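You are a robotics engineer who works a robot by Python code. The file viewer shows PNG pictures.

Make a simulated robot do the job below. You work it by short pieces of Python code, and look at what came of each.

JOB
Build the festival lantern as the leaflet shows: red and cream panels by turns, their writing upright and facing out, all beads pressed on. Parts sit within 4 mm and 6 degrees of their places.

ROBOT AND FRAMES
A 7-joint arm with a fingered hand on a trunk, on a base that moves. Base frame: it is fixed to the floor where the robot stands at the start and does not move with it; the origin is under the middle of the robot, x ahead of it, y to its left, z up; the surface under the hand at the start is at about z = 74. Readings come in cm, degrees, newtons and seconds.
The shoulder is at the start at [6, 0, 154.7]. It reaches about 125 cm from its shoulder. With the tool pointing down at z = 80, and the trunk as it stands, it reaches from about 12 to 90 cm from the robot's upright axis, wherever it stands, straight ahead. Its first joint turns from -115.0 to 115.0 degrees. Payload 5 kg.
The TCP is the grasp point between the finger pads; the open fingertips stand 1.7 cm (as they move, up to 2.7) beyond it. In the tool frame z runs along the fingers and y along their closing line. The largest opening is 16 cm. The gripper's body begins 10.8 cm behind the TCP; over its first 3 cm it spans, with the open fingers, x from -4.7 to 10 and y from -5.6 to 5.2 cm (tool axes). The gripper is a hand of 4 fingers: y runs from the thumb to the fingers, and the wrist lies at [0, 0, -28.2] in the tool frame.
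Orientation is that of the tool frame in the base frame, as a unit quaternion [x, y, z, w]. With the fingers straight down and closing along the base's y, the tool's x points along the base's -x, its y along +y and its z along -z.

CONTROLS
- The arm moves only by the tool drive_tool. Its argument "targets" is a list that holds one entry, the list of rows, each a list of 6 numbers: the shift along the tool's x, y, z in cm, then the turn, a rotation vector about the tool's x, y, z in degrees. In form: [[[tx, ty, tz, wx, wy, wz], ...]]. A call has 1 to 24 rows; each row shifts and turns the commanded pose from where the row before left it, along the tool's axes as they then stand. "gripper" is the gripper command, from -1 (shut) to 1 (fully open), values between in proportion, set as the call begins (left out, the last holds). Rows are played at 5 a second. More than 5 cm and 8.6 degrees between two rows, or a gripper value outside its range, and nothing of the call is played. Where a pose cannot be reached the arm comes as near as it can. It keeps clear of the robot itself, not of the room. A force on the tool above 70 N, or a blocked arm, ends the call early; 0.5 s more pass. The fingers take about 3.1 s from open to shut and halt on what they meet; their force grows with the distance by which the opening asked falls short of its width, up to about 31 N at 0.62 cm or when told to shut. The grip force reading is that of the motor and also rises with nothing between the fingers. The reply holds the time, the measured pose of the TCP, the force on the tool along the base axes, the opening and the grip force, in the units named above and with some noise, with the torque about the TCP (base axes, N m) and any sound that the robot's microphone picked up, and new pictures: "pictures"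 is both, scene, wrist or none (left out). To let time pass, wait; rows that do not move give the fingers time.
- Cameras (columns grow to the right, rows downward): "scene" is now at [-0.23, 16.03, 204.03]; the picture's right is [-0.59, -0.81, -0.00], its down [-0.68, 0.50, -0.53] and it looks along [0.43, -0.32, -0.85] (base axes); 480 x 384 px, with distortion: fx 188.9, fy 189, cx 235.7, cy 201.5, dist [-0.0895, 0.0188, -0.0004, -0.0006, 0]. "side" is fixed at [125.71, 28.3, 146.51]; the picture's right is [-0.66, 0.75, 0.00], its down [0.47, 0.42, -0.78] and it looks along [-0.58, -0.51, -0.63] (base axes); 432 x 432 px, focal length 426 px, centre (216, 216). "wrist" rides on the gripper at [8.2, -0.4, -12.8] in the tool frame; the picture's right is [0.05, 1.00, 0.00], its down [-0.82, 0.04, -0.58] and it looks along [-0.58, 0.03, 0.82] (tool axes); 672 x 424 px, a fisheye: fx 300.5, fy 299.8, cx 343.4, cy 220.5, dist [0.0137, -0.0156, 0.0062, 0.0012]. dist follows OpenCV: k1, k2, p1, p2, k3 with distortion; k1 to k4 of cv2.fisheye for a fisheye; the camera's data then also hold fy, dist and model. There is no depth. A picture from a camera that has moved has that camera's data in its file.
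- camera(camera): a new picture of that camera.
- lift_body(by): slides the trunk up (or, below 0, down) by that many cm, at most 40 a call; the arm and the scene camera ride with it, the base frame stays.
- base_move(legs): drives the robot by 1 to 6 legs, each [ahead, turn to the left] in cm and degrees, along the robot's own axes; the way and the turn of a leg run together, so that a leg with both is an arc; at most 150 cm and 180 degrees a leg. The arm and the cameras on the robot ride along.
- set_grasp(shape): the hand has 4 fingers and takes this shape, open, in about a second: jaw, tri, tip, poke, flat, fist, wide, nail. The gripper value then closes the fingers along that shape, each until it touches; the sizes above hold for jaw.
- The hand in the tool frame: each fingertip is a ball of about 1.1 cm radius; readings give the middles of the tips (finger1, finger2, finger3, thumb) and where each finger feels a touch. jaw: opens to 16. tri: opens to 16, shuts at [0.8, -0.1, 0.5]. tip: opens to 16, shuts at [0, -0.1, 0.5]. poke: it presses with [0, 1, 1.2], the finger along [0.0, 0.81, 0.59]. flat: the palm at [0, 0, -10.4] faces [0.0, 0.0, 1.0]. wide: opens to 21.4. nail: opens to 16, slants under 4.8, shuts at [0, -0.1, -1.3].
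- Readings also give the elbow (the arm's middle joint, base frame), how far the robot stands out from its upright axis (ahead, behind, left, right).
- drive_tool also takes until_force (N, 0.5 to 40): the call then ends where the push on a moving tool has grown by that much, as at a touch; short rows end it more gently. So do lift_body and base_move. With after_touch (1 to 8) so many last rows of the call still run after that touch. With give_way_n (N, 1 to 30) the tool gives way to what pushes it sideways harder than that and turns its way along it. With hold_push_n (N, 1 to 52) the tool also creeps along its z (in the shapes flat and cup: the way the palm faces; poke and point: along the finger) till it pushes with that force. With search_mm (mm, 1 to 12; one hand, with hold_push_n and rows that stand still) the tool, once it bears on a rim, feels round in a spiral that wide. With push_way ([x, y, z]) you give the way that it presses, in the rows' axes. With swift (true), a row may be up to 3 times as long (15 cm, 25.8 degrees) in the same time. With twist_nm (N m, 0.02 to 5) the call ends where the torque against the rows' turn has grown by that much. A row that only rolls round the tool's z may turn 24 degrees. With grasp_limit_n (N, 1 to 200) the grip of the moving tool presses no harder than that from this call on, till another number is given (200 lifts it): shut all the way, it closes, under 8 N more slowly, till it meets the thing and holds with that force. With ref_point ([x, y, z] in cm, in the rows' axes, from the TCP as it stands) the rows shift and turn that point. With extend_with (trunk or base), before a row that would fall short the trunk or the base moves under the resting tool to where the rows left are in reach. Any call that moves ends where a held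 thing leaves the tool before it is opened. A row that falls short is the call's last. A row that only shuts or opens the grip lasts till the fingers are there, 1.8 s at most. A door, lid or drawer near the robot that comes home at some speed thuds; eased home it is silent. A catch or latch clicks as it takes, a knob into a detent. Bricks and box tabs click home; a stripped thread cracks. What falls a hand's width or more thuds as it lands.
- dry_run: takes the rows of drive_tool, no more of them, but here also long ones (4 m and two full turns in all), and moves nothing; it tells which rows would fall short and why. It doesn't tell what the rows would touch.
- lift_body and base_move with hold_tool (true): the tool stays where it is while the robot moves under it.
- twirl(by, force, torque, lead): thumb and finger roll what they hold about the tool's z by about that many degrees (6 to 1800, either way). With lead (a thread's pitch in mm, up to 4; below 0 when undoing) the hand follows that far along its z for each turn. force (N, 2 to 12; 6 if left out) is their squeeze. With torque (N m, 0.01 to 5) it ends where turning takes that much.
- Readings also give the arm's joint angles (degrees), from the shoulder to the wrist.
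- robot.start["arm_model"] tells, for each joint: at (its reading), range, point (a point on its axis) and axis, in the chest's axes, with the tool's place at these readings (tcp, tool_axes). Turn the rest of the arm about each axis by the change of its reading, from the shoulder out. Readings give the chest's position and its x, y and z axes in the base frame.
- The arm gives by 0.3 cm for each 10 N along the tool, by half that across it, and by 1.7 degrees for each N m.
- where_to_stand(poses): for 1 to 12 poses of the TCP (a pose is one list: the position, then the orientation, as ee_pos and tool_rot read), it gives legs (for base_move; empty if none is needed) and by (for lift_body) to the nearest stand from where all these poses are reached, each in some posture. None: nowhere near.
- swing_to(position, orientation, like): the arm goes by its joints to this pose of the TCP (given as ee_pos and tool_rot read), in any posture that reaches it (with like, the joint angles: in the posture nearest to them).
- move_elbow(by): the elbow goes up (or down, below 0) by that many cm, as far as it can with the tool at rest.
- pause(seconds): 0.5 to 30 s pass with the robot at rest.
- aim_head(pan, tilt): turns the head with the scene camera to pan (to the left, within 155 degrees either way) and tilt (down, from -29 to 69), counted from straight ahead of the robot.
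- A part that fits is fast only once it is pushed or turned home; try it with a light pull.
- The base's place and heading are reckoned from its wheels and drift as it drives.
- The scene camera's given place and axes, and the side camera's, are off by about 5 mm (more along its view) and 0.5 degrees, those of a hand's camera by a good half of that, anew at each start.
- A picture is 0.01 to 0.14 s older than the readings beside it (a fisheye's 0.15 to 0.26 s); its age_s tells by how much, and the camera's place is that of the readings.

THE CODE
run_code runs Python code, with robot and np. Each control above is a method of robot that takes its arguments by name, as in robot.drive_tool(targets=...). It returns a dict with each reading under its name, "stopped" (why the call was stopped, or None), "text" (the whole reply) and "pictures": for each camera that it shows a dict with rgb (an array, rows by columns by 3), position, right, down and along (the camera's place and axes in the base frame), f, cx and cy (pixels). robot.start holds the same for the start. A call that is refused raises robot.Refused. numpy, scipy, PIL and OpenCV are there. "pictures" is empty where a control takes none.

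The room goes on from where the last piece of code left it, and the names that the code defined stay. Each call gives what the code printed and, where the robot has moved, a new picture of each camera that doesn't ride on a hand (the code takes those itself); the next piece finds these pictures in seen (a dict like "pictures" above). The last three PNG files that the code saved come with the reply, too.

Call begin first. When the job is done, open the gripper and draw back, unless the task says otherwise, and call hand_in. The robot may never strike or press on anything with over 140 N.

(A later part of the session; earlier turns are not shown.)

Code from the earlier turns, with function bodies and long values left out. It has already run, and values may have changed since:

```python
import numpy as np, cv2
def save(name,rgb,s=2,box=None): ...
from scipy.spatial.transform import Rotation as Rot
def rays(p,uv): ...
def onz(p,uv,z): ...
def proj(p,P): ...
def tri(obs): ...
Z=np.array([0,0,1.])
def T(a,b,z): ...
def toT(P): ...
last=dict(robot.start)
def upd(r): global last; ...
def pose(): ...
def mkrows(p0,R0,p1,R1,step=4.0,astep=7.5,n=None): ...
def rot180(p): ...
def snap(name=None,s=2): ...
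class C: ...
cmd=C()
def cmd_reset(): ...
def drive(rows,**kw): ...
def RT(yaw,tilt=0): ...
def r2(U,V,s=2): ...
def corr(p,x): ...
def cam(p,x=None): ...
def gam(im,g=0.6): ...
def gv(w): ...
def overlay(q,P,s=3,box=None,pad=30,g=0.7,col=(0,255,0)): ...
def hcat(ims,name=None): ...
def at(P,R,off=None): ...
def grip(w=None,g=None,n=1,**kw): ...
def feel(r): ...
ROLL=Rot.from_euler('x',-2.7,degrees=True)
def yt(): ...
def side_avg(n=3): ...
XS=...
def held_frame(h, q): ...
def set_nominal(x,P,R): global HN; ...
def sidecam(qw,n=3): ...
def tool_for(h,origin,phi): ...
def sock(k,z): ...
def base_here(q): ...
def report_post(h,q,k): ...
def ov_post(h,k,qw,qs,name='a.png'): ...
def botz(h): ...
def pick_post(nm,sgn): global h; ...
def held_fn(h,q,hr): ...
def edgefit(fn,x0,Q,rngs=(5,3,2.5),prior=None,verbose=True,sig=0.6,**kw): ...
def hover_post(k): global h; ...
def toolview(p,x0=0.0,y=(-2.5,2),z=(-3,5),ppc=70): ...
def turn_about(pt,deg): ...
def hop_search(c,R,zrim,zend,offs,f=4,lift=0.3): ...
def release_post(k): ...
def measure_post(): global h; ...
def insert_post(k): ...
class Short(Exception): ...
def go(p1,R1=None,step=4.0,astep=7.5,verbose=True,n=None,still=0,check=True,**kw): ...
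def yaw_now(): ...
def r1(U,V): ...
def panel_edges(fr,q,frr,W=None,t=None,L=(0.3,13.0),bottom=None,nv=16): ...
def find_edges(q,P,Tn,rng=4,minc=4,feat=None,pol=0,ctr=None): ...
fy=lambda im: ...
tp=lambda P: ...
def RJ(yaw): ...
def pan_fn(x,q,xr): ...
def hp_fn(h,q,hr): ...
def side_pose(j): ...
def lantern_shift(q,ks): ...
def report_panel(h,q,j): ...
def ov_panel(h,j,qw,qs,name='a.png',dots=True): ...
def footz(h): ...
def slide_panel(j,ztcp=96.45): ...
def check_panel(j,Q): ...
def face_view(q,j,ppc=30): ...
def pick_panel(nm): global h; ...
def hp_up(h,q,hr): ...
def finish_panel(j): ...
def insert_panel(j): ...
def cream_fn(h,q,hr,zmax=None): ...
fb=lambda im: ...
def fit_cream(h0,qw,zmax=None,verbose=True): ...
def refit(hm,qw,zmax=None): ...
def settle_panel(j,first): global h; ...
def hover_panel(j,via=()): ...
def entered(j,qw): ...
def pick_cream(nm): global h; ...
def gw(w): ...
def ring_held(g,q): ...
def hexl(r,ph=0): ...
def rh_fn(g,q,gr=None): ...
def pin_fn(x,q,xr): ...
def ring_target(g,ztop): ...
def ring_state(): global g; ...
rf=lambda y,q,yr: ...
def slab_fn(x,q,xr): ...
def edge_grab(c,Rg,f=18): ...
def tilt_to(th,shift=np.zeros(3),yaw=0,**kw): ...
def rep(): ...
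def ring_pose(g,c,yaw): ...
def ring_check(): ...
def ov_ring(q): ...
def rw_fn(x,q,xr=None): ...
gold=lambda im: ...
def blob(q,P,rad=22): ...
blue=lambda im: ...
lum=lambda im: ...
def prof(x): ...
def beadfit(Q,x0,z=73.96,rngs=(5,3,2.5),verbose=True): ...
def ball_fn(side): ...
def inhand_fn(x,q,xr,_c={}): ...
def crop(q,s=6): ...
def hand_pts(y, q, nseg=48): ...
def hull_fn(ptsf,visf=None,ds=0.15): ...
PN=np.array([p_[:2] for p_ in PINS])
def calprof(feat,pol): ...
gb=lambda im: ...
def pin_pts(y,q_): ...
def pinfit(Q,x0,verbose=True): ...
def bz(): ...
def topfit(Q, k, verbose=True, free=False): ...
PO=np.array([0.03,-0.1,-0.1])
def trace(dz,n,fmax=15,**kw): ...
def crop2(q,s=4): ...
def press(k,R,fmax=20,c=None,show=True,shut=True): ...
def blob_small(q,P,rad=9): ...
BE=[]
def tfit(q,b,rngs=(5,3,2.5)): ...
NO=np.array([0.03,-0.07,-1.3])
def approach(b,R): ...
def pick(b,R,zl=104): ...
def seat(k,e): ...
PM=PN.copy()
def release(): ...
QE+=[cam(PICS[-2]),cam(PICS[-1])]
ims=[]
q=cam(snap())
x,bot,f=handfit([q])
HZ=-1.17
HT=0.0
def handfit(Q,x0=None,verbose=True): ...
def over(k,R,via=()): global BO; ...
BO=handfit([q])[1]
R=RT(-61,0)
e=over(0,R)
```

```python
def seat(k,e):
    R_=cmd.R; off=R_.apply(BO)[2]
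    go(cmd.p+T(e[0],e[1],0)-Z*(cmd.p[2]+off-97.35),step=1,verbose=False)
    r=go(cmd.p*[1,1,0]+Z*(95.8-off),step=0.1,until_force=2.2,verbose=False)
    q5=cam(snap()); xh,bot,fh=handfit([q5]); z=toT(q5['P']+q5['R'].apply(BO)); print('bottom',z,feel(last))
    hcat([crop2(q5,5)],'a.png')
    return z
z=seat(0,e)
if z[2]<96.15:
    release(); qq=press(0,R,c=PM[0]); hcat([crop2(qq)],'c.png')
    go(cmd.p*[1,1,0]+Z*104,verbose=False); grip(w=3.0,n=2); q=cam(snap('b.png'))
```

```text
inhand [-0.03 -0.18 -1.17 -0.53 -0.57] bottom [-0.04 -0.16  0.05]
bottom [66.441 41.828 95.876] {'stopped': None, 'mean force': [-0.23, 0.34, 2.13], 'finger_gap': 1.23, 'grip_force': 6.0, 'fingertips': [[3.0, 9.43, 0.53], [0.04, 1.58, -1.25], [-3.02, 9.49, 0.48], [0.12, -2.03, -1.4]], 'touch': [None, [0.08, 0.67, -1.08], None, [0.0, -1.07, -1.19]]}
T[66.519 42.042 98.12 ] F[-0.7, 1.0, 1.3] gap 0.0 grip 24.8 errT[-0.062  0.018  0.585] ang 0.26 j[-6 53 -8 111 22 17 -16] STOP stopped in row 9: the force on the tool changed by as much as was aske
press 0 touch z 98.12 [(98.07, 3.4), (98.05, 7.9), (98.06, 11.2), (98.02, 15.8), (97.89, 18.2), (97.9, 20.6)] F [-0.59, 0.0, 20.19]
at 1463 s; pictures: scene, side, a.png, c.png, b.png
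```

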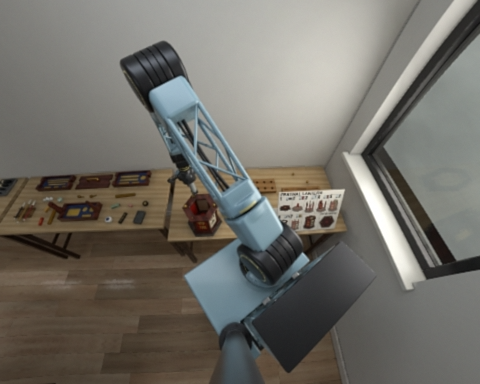

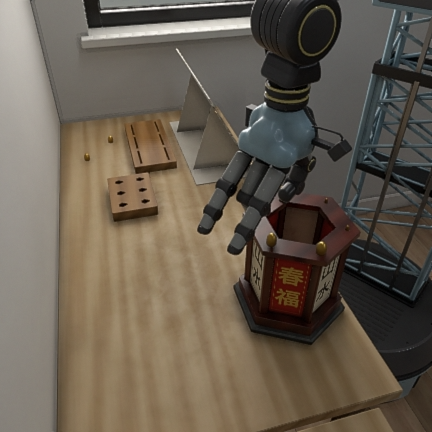

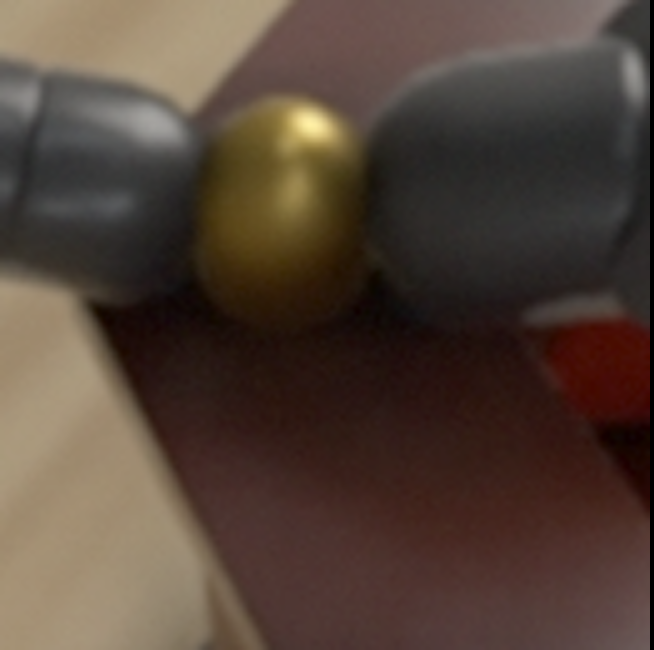

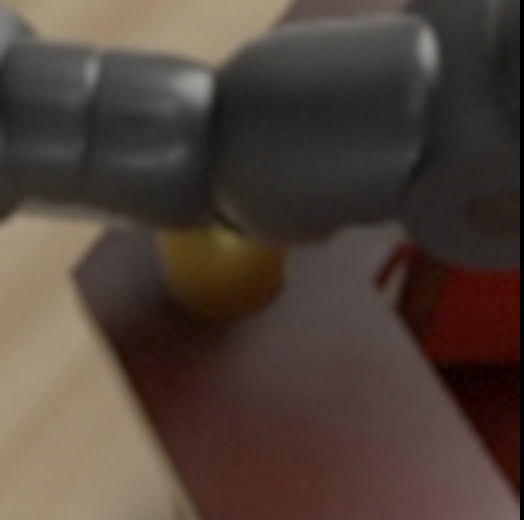

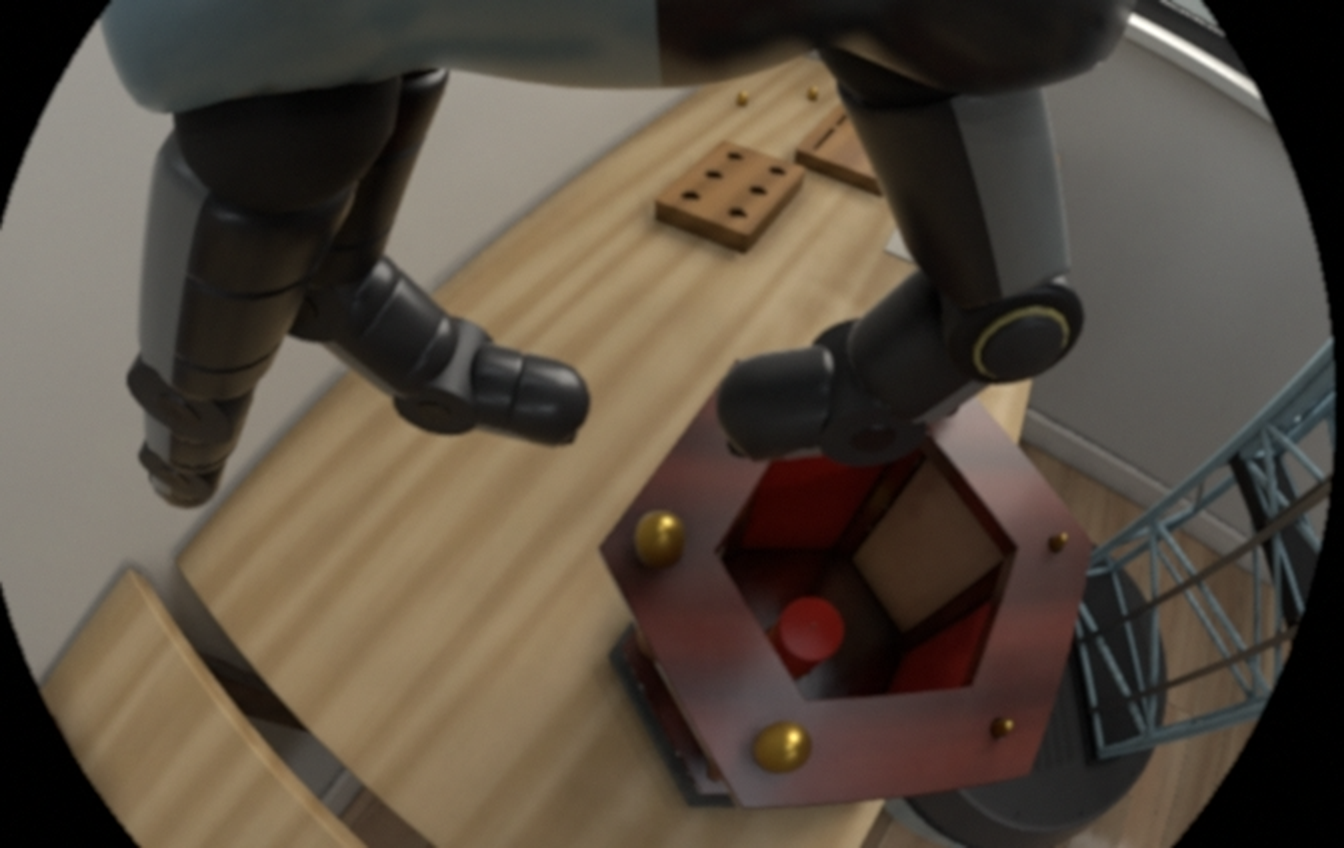

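```python
HZ=-1.33
go(T(62,20,106),RT(-80,0)); go(T(55,8,100),RT(-90,10)); qa=cam(snap('a.png'))
go(T(54,5,82),RT(-90,12)); qb=cam(snap('b.png'))
```

```text
T[ 61.878  20.343 105.92 ] F[-0.2, 0.3, -0.7] gap 2.94 grip 0.0 errT[-0.122  0.343 -0.08 ] ang 0.47 j[15 39 -6 132 24 10 -21] 
T[ 54.818   7.792 100.14 ] F[-0.7, -0.2, -0.9] gap 2.94 grip 0.2 errT[-0.182 -0.208  0.14 ] ang 0.20 j[19 47 -10 139 25 -5 -18] 
T[53.984  5.051 82.09 ] F[-0.1, 0.5, -1.3] gap 2.94 grip 0.0 errT[-0.016  0.051  0.09 ] ang 0.13 j[27 72 -4 128 24 -20 -18]
at 1468 s; pictures: scene, side, a.png, b.png
```

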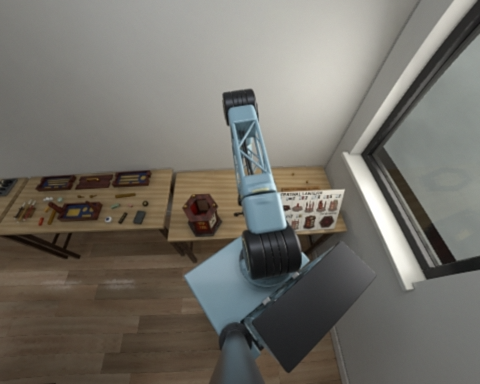

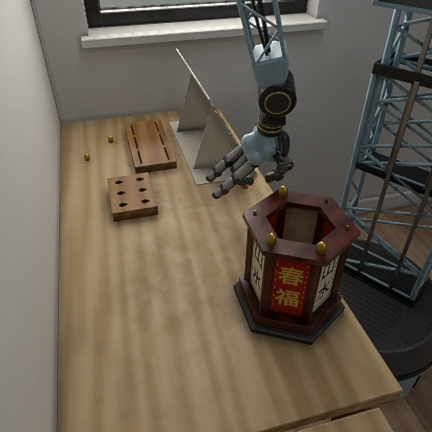

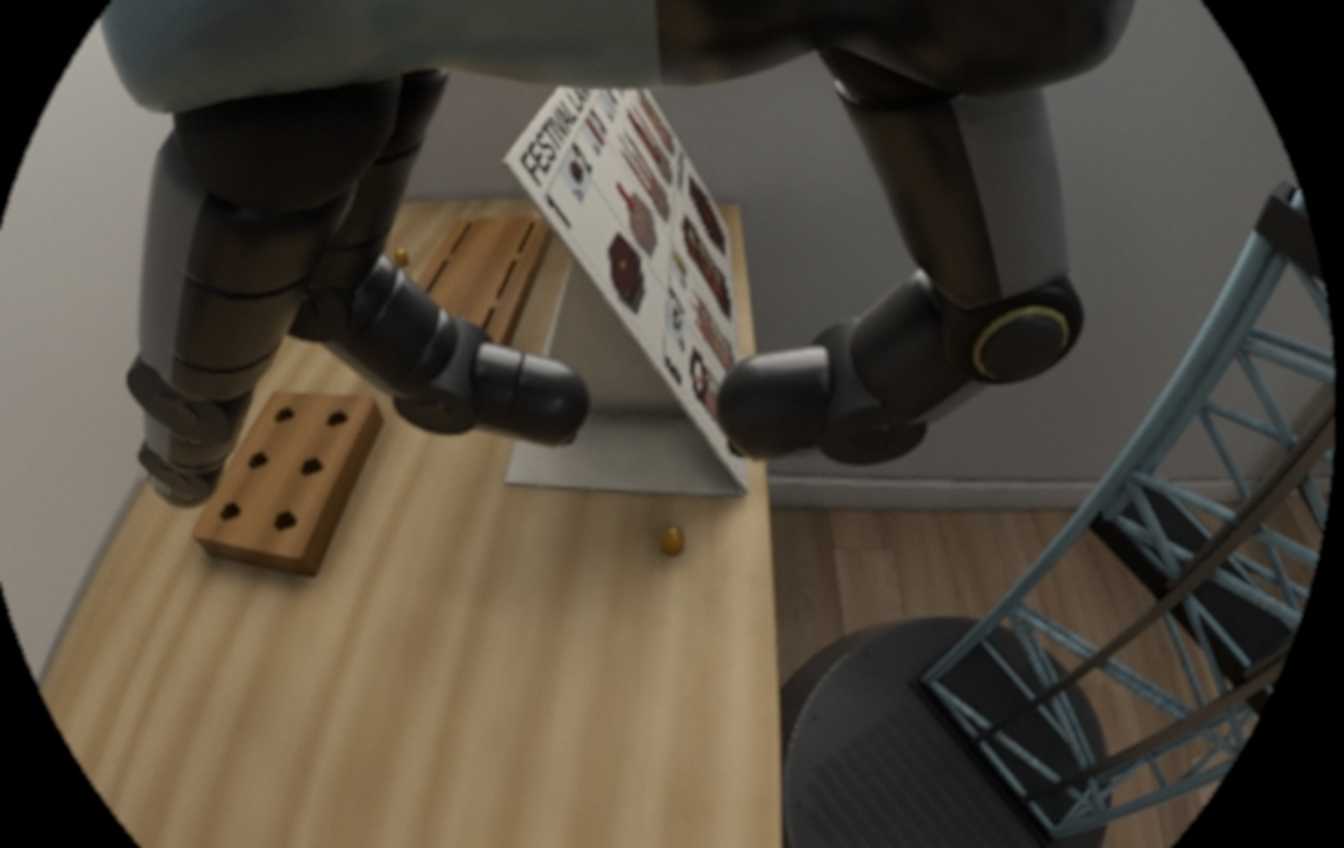

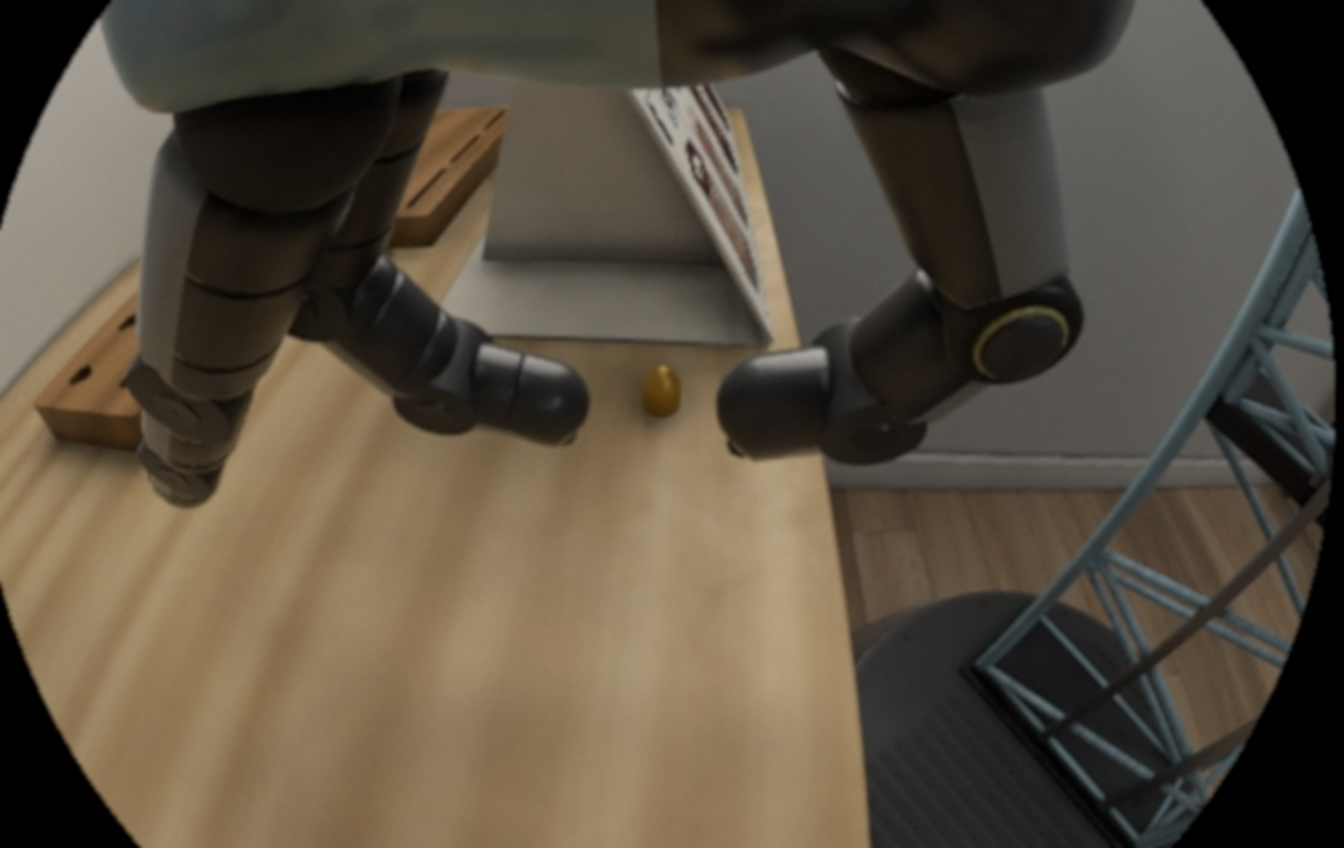

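```python
print('plate corners',toT(onz(qa,[r2(507,484)],74.1)[0]),toT(onz(qa,[r2(747,491)],74.1)[0]),toT(onz(qb,[r2(772,341)],74.1)[0]))
bb,_=tfit(qb,BE[2]); print('bead',bb)
sc=sidecam(qb) if False else None
S=corr(side_avg(3),XS)
X,e=tri([(qa,r2(505,159)),(S,(177.5,49.5))]); print('top corner',toT(X),e)
# hand outline seen by the side camera in this pose
save('a.png',gam(S['rgb'],0.7),6,box=(190,60,320,215))
P,Rr=pose()
pts=np.array([[x_,y_,z_] for x_,y_,z_ in [(-4.7,5.2,-10.8),(-4.7,-5.6,-10.8),(-4.7,5.2,-13.8),(-4.7,-5.6,-13.8),(0,0,-28.2),(0,0,0)]])
print(proj(S,P+Rr.apply(pts)))
```

```text
plate corners [67.155 -9.755 74.1  ] [ 48.157 -10.193  74.1  ] [48.247 -9.929 74.1  ]
bead [53.977 -4.586]
top corner [ 67.175 -22.409 102.626] [array([ 5.8, 45. ]), array([ 5.5, 24.7])]
[[238.083 142.586]
 [278.215 136.834]
 [239.33  133.167]
 [280.305 127.499]
 [276.011  91.281]
 [257.934 182.664]]
at 1468 s; pictures: a.png
```

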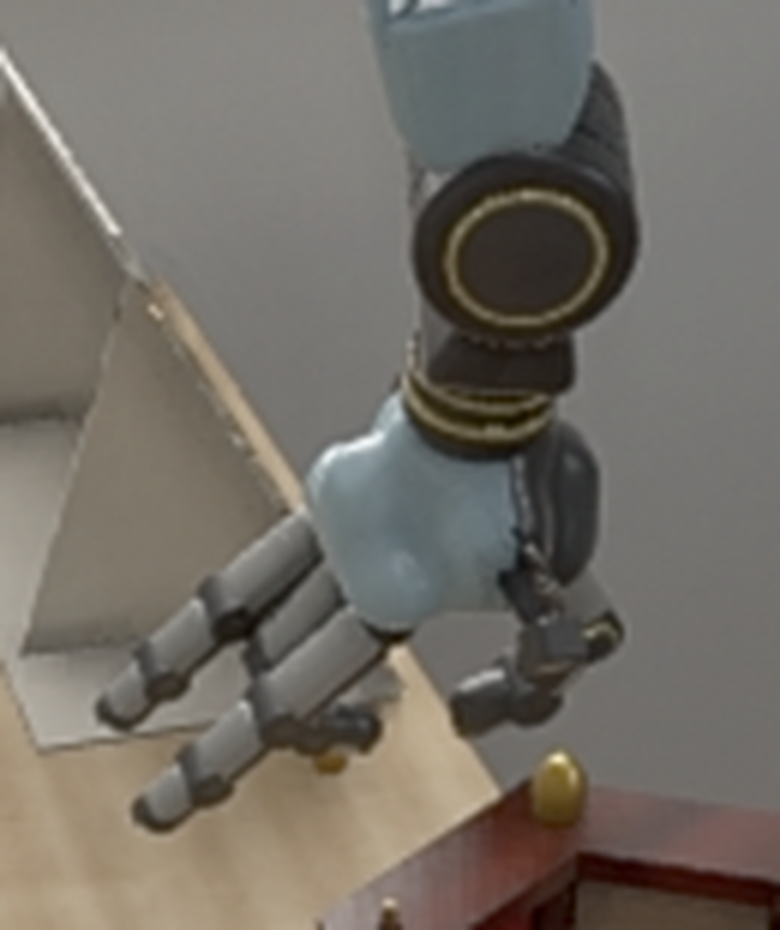

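```python
d=rays(qa,[r2(505,159)])[0]; o=qa['position']; t=(-9.9-toT(o)[1])/toT(d)[1]; print('top corner',toT(o+t*d))
print(ROLL.as_rotvec(degrees=True))
RL=Rot.from_rotvec(ROLL.as_rotvec()*1.5/2.7)
def RK(yaw,tilt=8): return RT(yaw,tilt)*RL
HR=np.zeros(2)
def handfit(Q,x0=None,verbose=True):
    x0=(0.06,-0.15,HZ,*HR) if x0 is None else x0
    f=hull_fn(hand_pts); x=edgefit(f,x0,Q,rngs=(4,3,2.5),prior=[.3,.3,.03,6,6],feat=gold,pol=-1,minc=3,verbose=False)
    bot=x[:3]+Rot.from_rotvec(np.radians([x[3],x[4],0])).apply([0,0,1.22])
    if verbose: print('inhand',x.round(2),'bottom',bot.round(2))
    return x,bot,f
def setHR(R):
    global HR
    v=R.inv().apply(-Z); ax=np.cross([0,0,1],v); HR=np.degrees(ax[:2]); print('HR',HR)
R=RK(-90); setHR(R)
go(at(T(bb[0],1,79),R,NO),R)
r=go(at(T(*bb,79),R,NO),R,step=0.4,until_force=3); assert not r['stopped']
q=cam(snap('b.png')); b2,f=tfit(q,bb); print(b2,feel(last))
S=corr(side_avg(3),XS); save('a.png',gam(S['rgb'],0.7),6,box=(170,60,300,215))
```

```text
top corner [ 63.144  -9.9   100.574]
[-2.7  0.   0. ]
HR [1.485 7.974]
T[54.072  0.941 77.64 ] F[-0.2, 1.0, 0.6] gap 2.94 grip 0.0 errT[-0.008  0.151 -0.079] ang 0.25 j[38 76 -2 124 14 -23 -19] 
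T[54.091 -4.935 77.81 ] F[-0.4, 0.6, -0.1] gap 2.94 grip 0.1 errT[ 0.01  -0.139  0.091] ang 0.24 j[45 76 -4 123 9 -22 -21] 
[53.994 -4.699] {'stopped': None, 'mean force': [-0.07, -0.26, -0.17], 'finger_gap': 2.94, 'grip_force': 0.1, 'fingertips': [[3.04, 12.45, -1.46], [-0.01, 2.48, -1.18], [-3.04, 12.37, -1.5], [-0.05, -2.81, -1.37]]}
at 1473 s; pictures: scene, side, b.png, a.png
```

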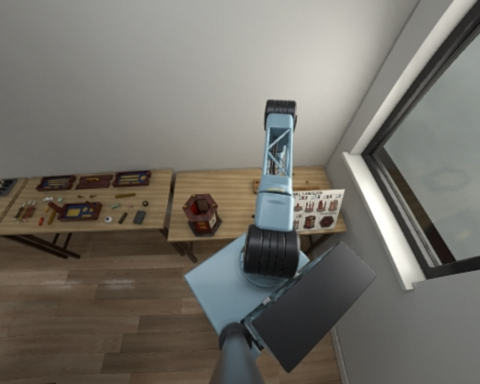

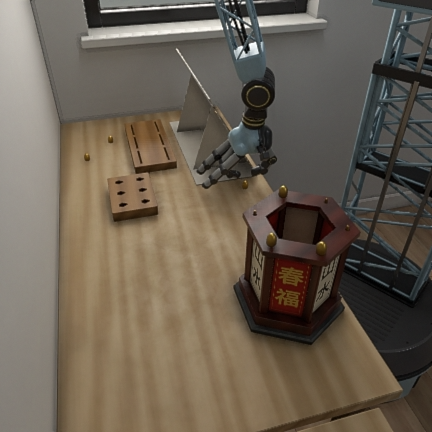

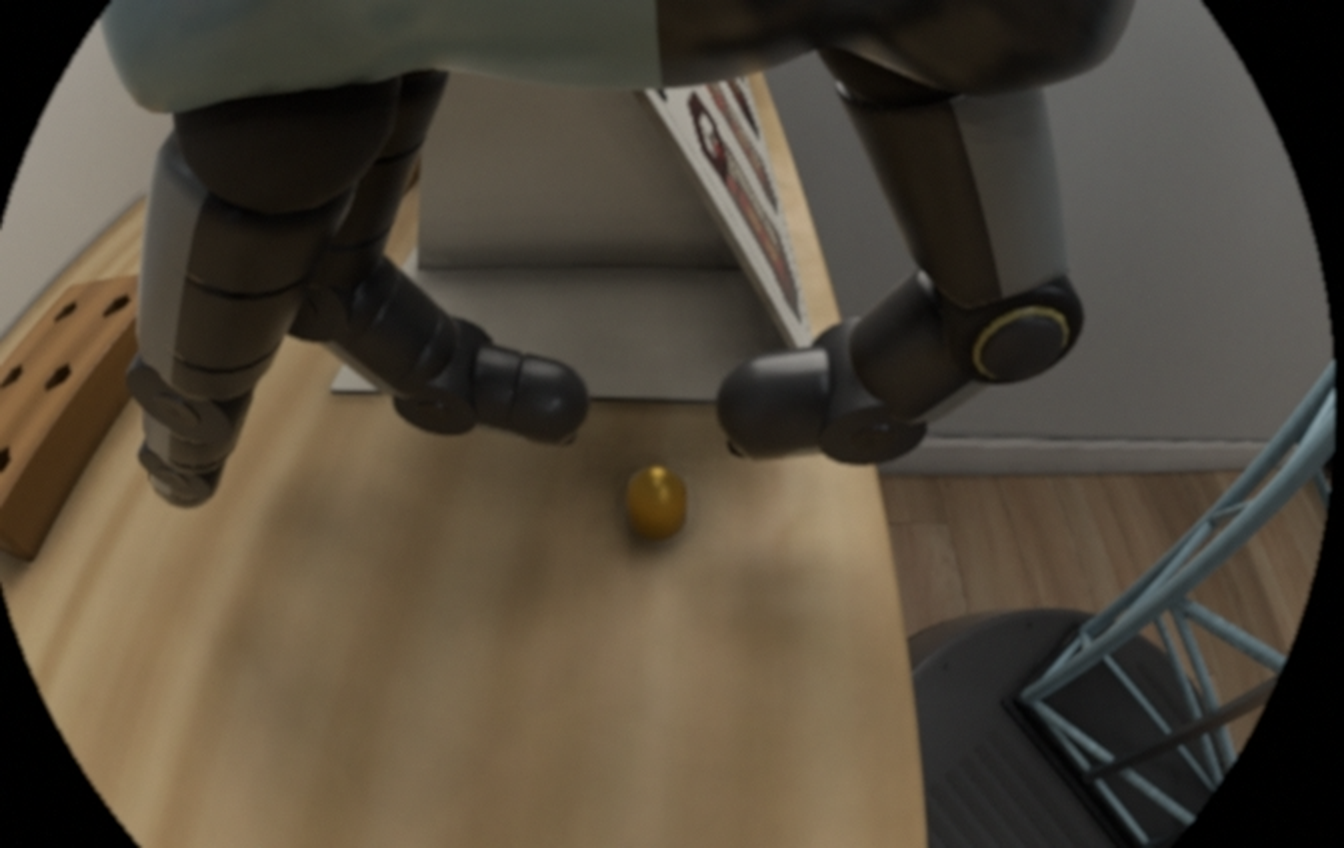

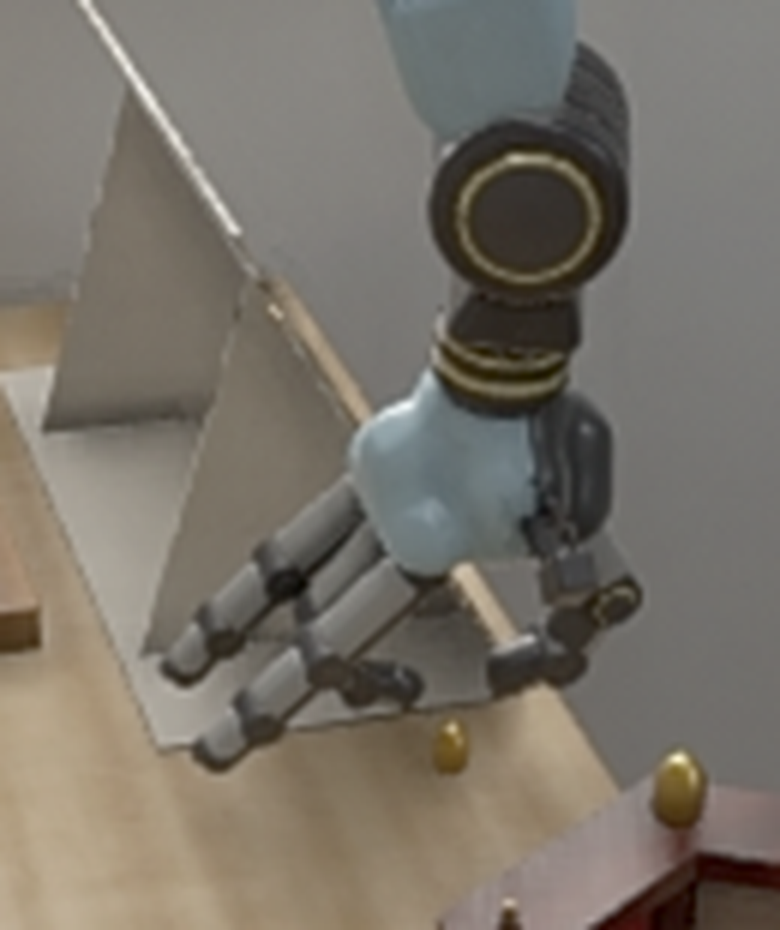

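```python
b=(b2+bb)/2
r=go(at(T(*b,75.7),R,NO),R,step=0.3,until_force=3); assert not r['stopped']
def pinch(R):
    r=go(cmd.p-Z*0.9,step=0.08,until_force=2.0,verbose=False); assert r['stopped']
    q=cam(snap()); x,bot,f=handfit([q]); print('NO z',toT(q['P']+R.apply(NO)),feel(last))
    assert toT(q['P']+R.apply(NO))[2]<75.5
    d=np.array([x[0]-0.04,x[1]+0.08,0]); assert np.abs(d).max()<0.5
    if np.abs(d).max()>0.07:
        drive([[0,0,-0.12,0,0,0],[*d,0,0,0],[0,0,0.12,0,0,0]]); q=cam(snap()); x,bot,f=handfit([q]); print(last['mean force'])
    r=drive([[0,0,0.03,0,0,0]]*3,gripper=gv(0.4),grasp_limit_n=7); print(feel(r))
    r=upd(robot.pause(seconds=0.5)); print(feel(r))
    assert 1.15<r['finger_gap']<1.7 and r['grip_force']>3
    go(cmd.p+Z*3.0,step=0.8,verbose=False)
    q1=cam(snap()); x,bot,f=handfit([q1]); print(feel(last))
    hcat([crop(q,5),overlay(q1,f(x,q1,x)[0],s=5,box=(290,165,400,260))],'a.png')
    return bot
HZ=-1.28
bot=pinch(R)
```

```text
T[53.953 -4.905 74.66 ] F[-0.4, 0.3, -0.6] gap 2.94 grip 0.1 errT[-0.137 -0.052  0.241] ang 0.24 j[45 80 -4 119 9 -23 -21] 
T[53.913 -4.954 73.85 ] F[-0.3, 0.3, 0.1] gap 2.95 grip 0.0 errT[-0.151 -0.092  0.287] ang 0.36 j[45 81 -4 119 9 -23 -21] STOP stopped in row 9: the force on the tool changed by as much as was aske
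inhand [-0.03 -0.06 -1.28  1.42  9.93] bottom [ 0.18 -0.09 -0.08]
NO z [53.89  -4.722 75.204] {'stopped': None, 'mean force': [0.15, -0.38, 0.55], 'finger_gap': 2.95, 'grip_force': 0.0, 'fingertips': [[3.04, 12.45, -1.46], [-0.01, 2.48, -1.18], [-3.04, 12.37, -1.5], [-0.05, -2.81, -1.37]], 'touch': [None, None, None, [0.84, -1.84, -0.19]]}
{'stopped': None, 'finger_gap': 1.29, 'grip_force': 7.4, 'fingertips': [[3.06, 11.56, -0.7], [0.02, 1.46, -1.22], [-3.05, 10.57, -0.15], [-0.06, -2.1, -1.44]], 'touch': [[3.18, 11.57, 0.13], [0.0, 0.73, -1.08], [-2.93, 10.47, 0.91], [-0.11, -1.1, -1.24]]}
{'stopped': None, 'mean force': [2.3, -0.6, 5.51], 'finger_gap': 1.29, 'grip_force': 7.0, 'fingertips': [[3.02, 11.42, -0.5], [0.02, 1.46, -1.22], [-3.01, 9.99, 0.2], [-0.06, -2.1, -1.44]], 'touch': [[3.21, 11.32, 0.26], [0.04, 0.66, -1.09], [-2.91, 9.93, 1.12], [-0.08, -1.12, -1.32]]}
inhand [-0.11 -0.2  -1.28  1.21 13.26] bottom [ 0.17 -0.23 -0.09]
{'stopped': None, 'mean force': [-0.15, 0.12, -0.22], 'finger_gap': 1.29, 'grip_force': 7.2, 'fingertips': [[2.99, 10.72, -0.16], [0.02, 1.46, -1.22], [-3.01, 9.49, 0.52], [-0.06, -2.1, -1.44]], 'touch': [None, [-0.01, 0.73, -1.12], None, [-0.1, -1.11, -1.3]]}
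at 1483 s; pictures: scene, side, a.png
```

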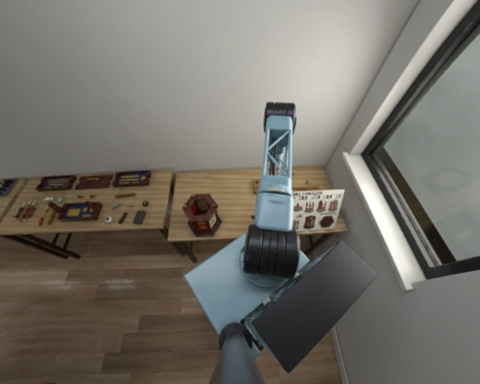

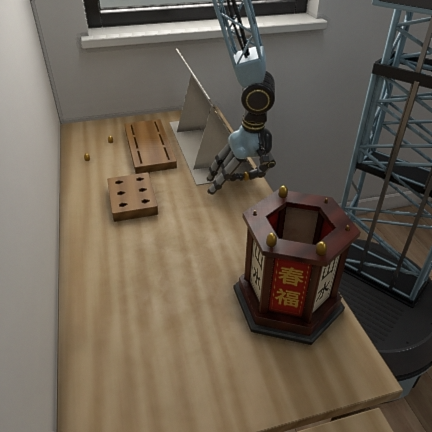

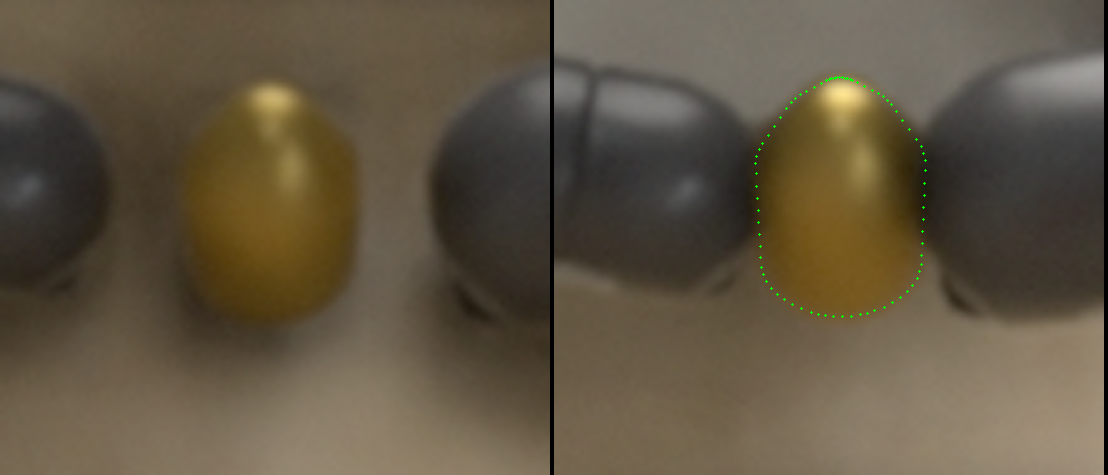

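```python
BO=bot.copy()
r=go(T(55,6,78),step=1.5); q=cam(snap()); handfit([q]); print(feel(last))
R=RK(-121,9); e=over(5,R,via=[(T(60,20,105),RK(-110,9))])
```

```text
T[54.854  6.047 78.14 ] F[0.0, 0.8, 0.2] gap 1.29 grip 6.9 errT[-0.146  0.047  0.14 ] ang 0.15 j[32 76 -1 124 18 -22 -17] 
inhand [-0.11 -0.2  -1.28  1.63 12.02] bottom [ 0.15 -0.23 -0.09]
{'stopped': None, 'mean force': [0.07, -0.06, 0.01], 'finger_gap': 1.29, 'grip_force': 6.9, 'fingertips': [[2.99, 10.72, -0.16], [0.02, 1.46, -1.22], [-3.01, 9.49, 0.52], [-0.06, -2.1, -1.44]], 'touch': [None, [-0.01, 0.65, -1.14], None, [-0.21, -1.18, -1.3]]}
T[ 66.423  33.078 103.58 ] F[-1.3, 1.2, 1.7] gap 1.29 grip 7.4 errT[-0.067 -0.088  0.141] ang 0.18 j[-21 53 -32 114 40 32 25] 
inhand [-0.11 -0.21 -1.28  0.97 10.78] bottom [ 0.12 -0.23 -0.08]
pin [66.51 33.45] pin-bead [-0.16 -0.07] hand [-0.11 -0.2  -1.28  1.42 11.84]
pin [66.53 33.5 ] pin-bead [-0.14 -0.02] hand [-0.11 -0.21 -1.28  0.82 10.96]
model [-0.28 -0.07] {'stopped': None, 'mean force': [-0.13, -0.13, -0.11], 'finger_gap': 1.29, 'grip_force': 7.1, 'fingertips': [[2.99, 10.8, -0.2], [0.02, 1.46, -1.22], [-3.01, 9.49, 0.52], [-0.06, -2.1, -1.44]], 'touch': [None, [-0.01, 0.73, -1.13], None, [-0.17, -1.11, -1.36]]}
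at 1493 s; pictures: scene, side, b.png, a.png
```

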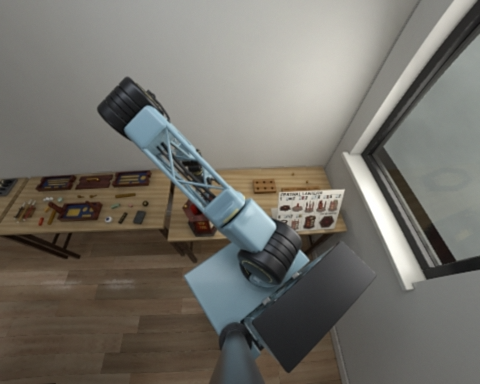

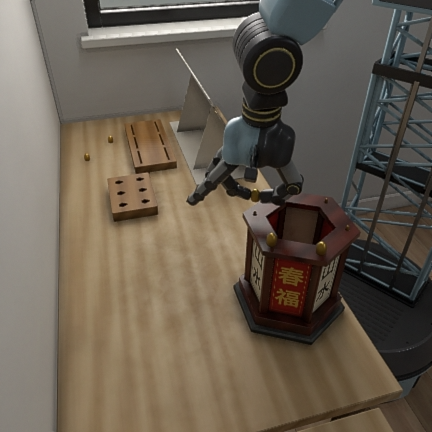

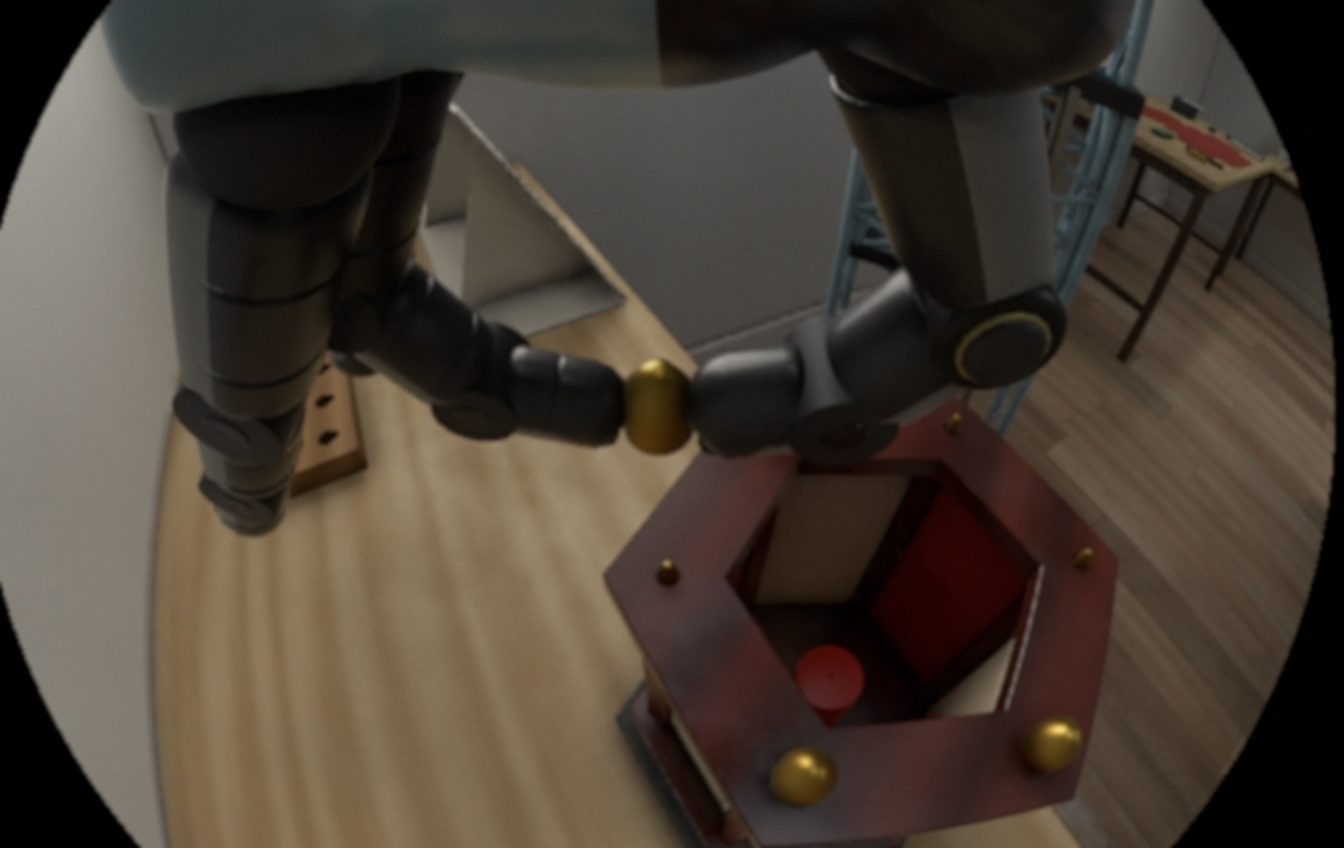

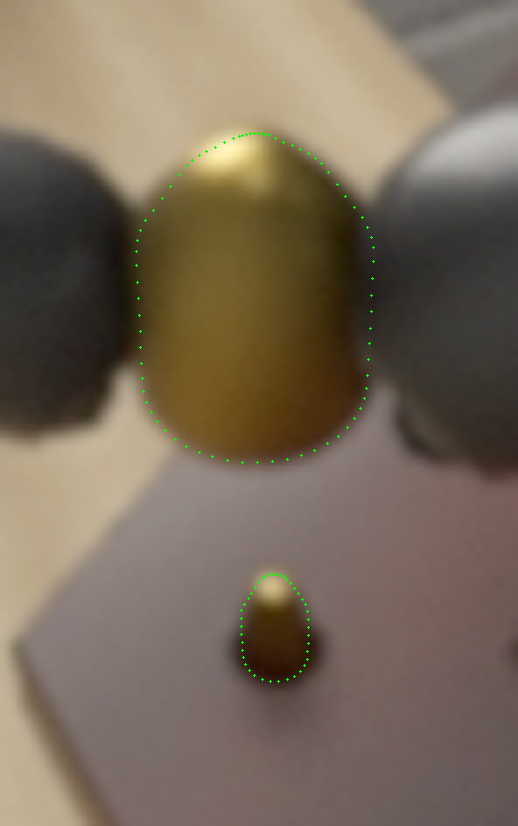

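```python
z=seat(5,e)
if z[2]<96.15:
    drive([[0,0,-0.1,0,0,0]]); grip(w=2.8,n=2); go(cmd.p+Z*3.8,step=0.8,verbose=False)
    R=RT(-121,0); go(at(T(*PM[5],100.3),R,PO),R); upd(robot.pause(seconds=0.5))
    q=cam(snap()); x,f=topfit([q],5); print(x,PM[5])
    qq=press(5,R,c=PM[5]); hcat([crop2(qq)],'c.png')
    go(cmd.p*[1,1,0]+Z*104,verbose=False); grip(w=3.0,n=2); q=cam(snap('b.png'))
```

```text
T[66.535 33.256 95.99 ] F[-0.2, 0.4, -0.2] gap 1.31 grip 6.8 errT[0.119 0.044 0.247] ang 0.35 j[-17 60 -26 111 43 26 23] STOP stopped in row 15: the force on the tool changed by as much as was ask
inhand [-0.13 -0.22 -1.28  0.86 12.16] bottom [ 0.13 -0.24 -0.09]
bottom [66.482 33.437 95.995] {'stopped': None, 'mean force': [-0.4, 0.17, 0.8], 'finger_gap': 1.31, 'grip_force': 6.9, 'fingertips': [[2.99, 10.8, -0.2], [0.02, 1.46, -1.22], [-3.01, 9.49, 0.52], [-0.06, -2.1, -1.44]], 'touch': [None, [-0.03, 0.68, -1.21], None, [0.06, -1.09, -1.19]]}
T[ 66.572  33.328 100.22 ] F[-0.3, 0.1, 0.1] gap 2.87 grip 0.0 errT[ 0.026 -0.058  0.02 ] ang 0.05 j[-7 51 -18 117 48 19 13] 
n [70] mad 0.25
[66.437 33.412 96.   ] [66.476 33.463]
T[66.431 33.511 98.07 ] F[-0.2, 0.8, 1.1] gap 0.0 grip 24.8 errT[-0.11   0.126  0.505] ang 0.20 j[-5 53 -16 117 49 17 12] STOP stopped in row 10: the force on the tool changed by as much as was ask
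press 5 touch z 98.07 [(98.06, 5.0), (98.1, 10.5), (98.0, 13.6), (97.97, 15.8), (97.9, 19.0), (97.8, 23.6)] F [-0.07, 0.37, 22.96]
at 1522 s; pictures: scene, side, a.png, c.png, b.png
```

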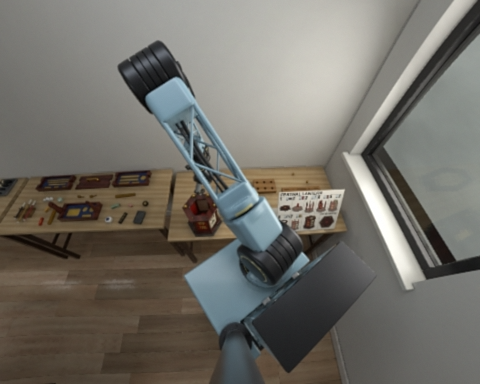

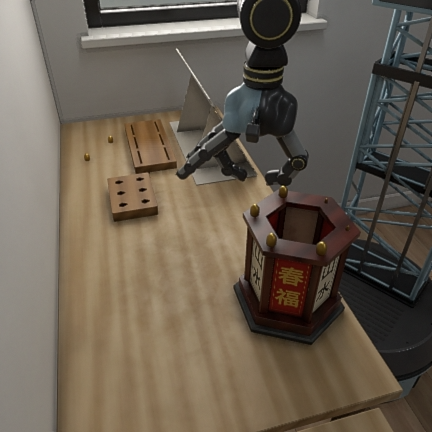

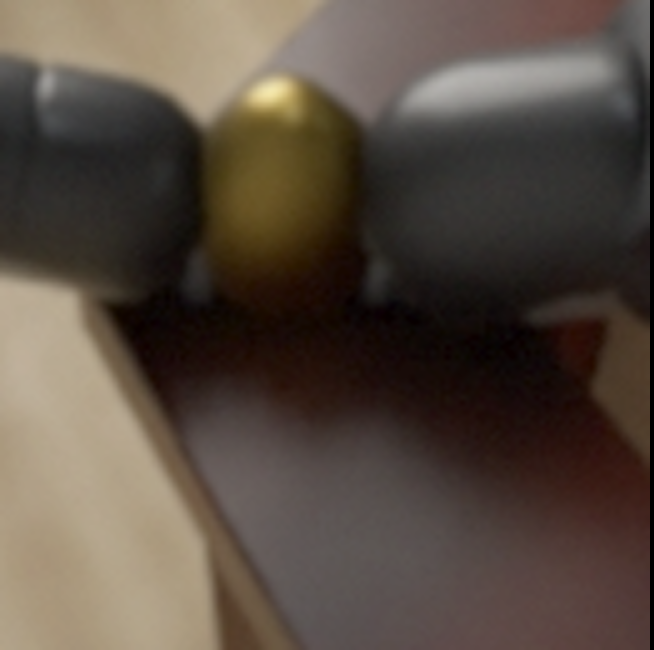

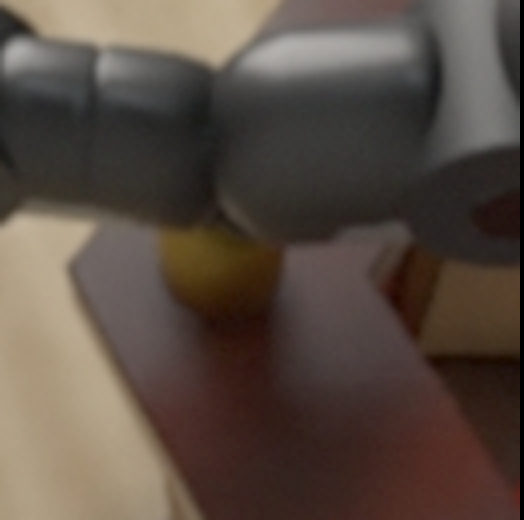

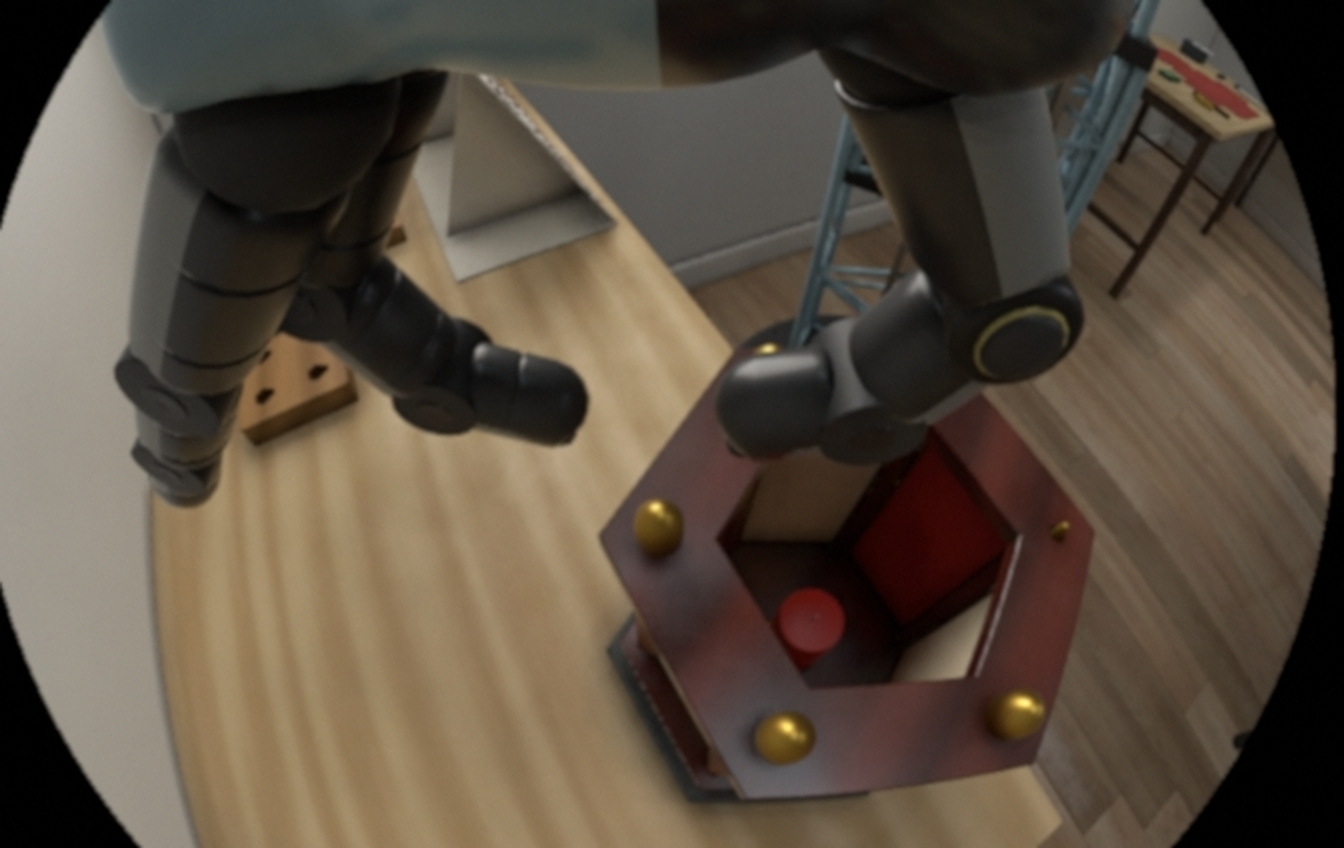

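```python
go(T(72,22,108),RT(-60,0)); go(T(84,0,108),RK(0,8))
print(yt(),toT(np.array(last['elbow'])))
def dry(seq):
    rows=[];p_,R_=cmd.p,cmd.R
    for p1,R1 in seq:
        rows+=mkrows(p_,R_,p1,R1,25,30,None); p_,R_=p1,R1
    return robot.dry_run(targets=[[[float(x) for x in w] for w in rows]])['text']
R=RK(0,8)
print(dry([(T(95,-30,100),R),(at(T(*BE[3],75.0),R,NO),R)]))
print(dry([(T(90,-40,100),R),(at(T(*BE[4],75.0),R,NO),R)]))
R=RT(-10,0)
print(dry([(T(88,-40,100),R),(at(T(*BE[4],75.0),R,NO),R)]))
```

```text
T[ 72.048  21.814 107.65 ] F[0.6, -0.3, -0.1] gap 2.89 grip 0.1 errT[ 0.048 -0.186 -0.35 ] ang 0.16 j[12 42 -10 117 20 22 -36] 
T[ 84.134   0.058 107.73 ] F[0.1, 0.0, -0.5] gap 2.89 grip 0.0 errT[ 0.134  0.058 -0.27 ] ang 0.18 j[49 47 8 105 -9 21 -93] 
49 47 8 105 -9 21 -93 [ 54.131  -0.173 173.84 ]
would fall short: row 4 (row 4: the arm is stretched; short by 3.3 cm and 0.0 degrees; the last pose is in reach with the trunk moved by -5.0 cm; with extend_with the robot looks for a place from which the rows are in reach)
fingertips at the last pose, as now bent (base frame): [[68.4, -67.8, 74.9], [65.6, -77.9, 74.6], [73.4, -71.0, 75.7], [62.7, -82.4, 74.8]]
would fall short: row 4 (row 4: the arm is stretched; short by 0.9 cm and 0.0 degrees; the last pose is in reach with the trunk moved by -5.0 cm; with extend_with the robot looks for a place from which the rows are in reach)
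fingertips at the last pose, as now bent (base frame): [[56.2, -71.6, 74.9], [53.4, -81.7, 74.6], [61.2, -74.8, 75.7], [50.5, -86.1, 74.8]]
would fall short: row 4 (row 4: the arm is stretched; short by 5.5 cm and 0.0 degrees; the last pose is in reach with the trunk moved by -10.0 cm; with extend_with the robot looks for a place from which the rows are in reach)
fingertips at the last pose, as now bent (base frame): [[58.3, -72.6, 75.0], [53.7, -82.0, 74.6], [62.7, -76.7, 75.0], [50.2, -85.9, 74.9]]
at 1526 s; pictures: scene, side
```

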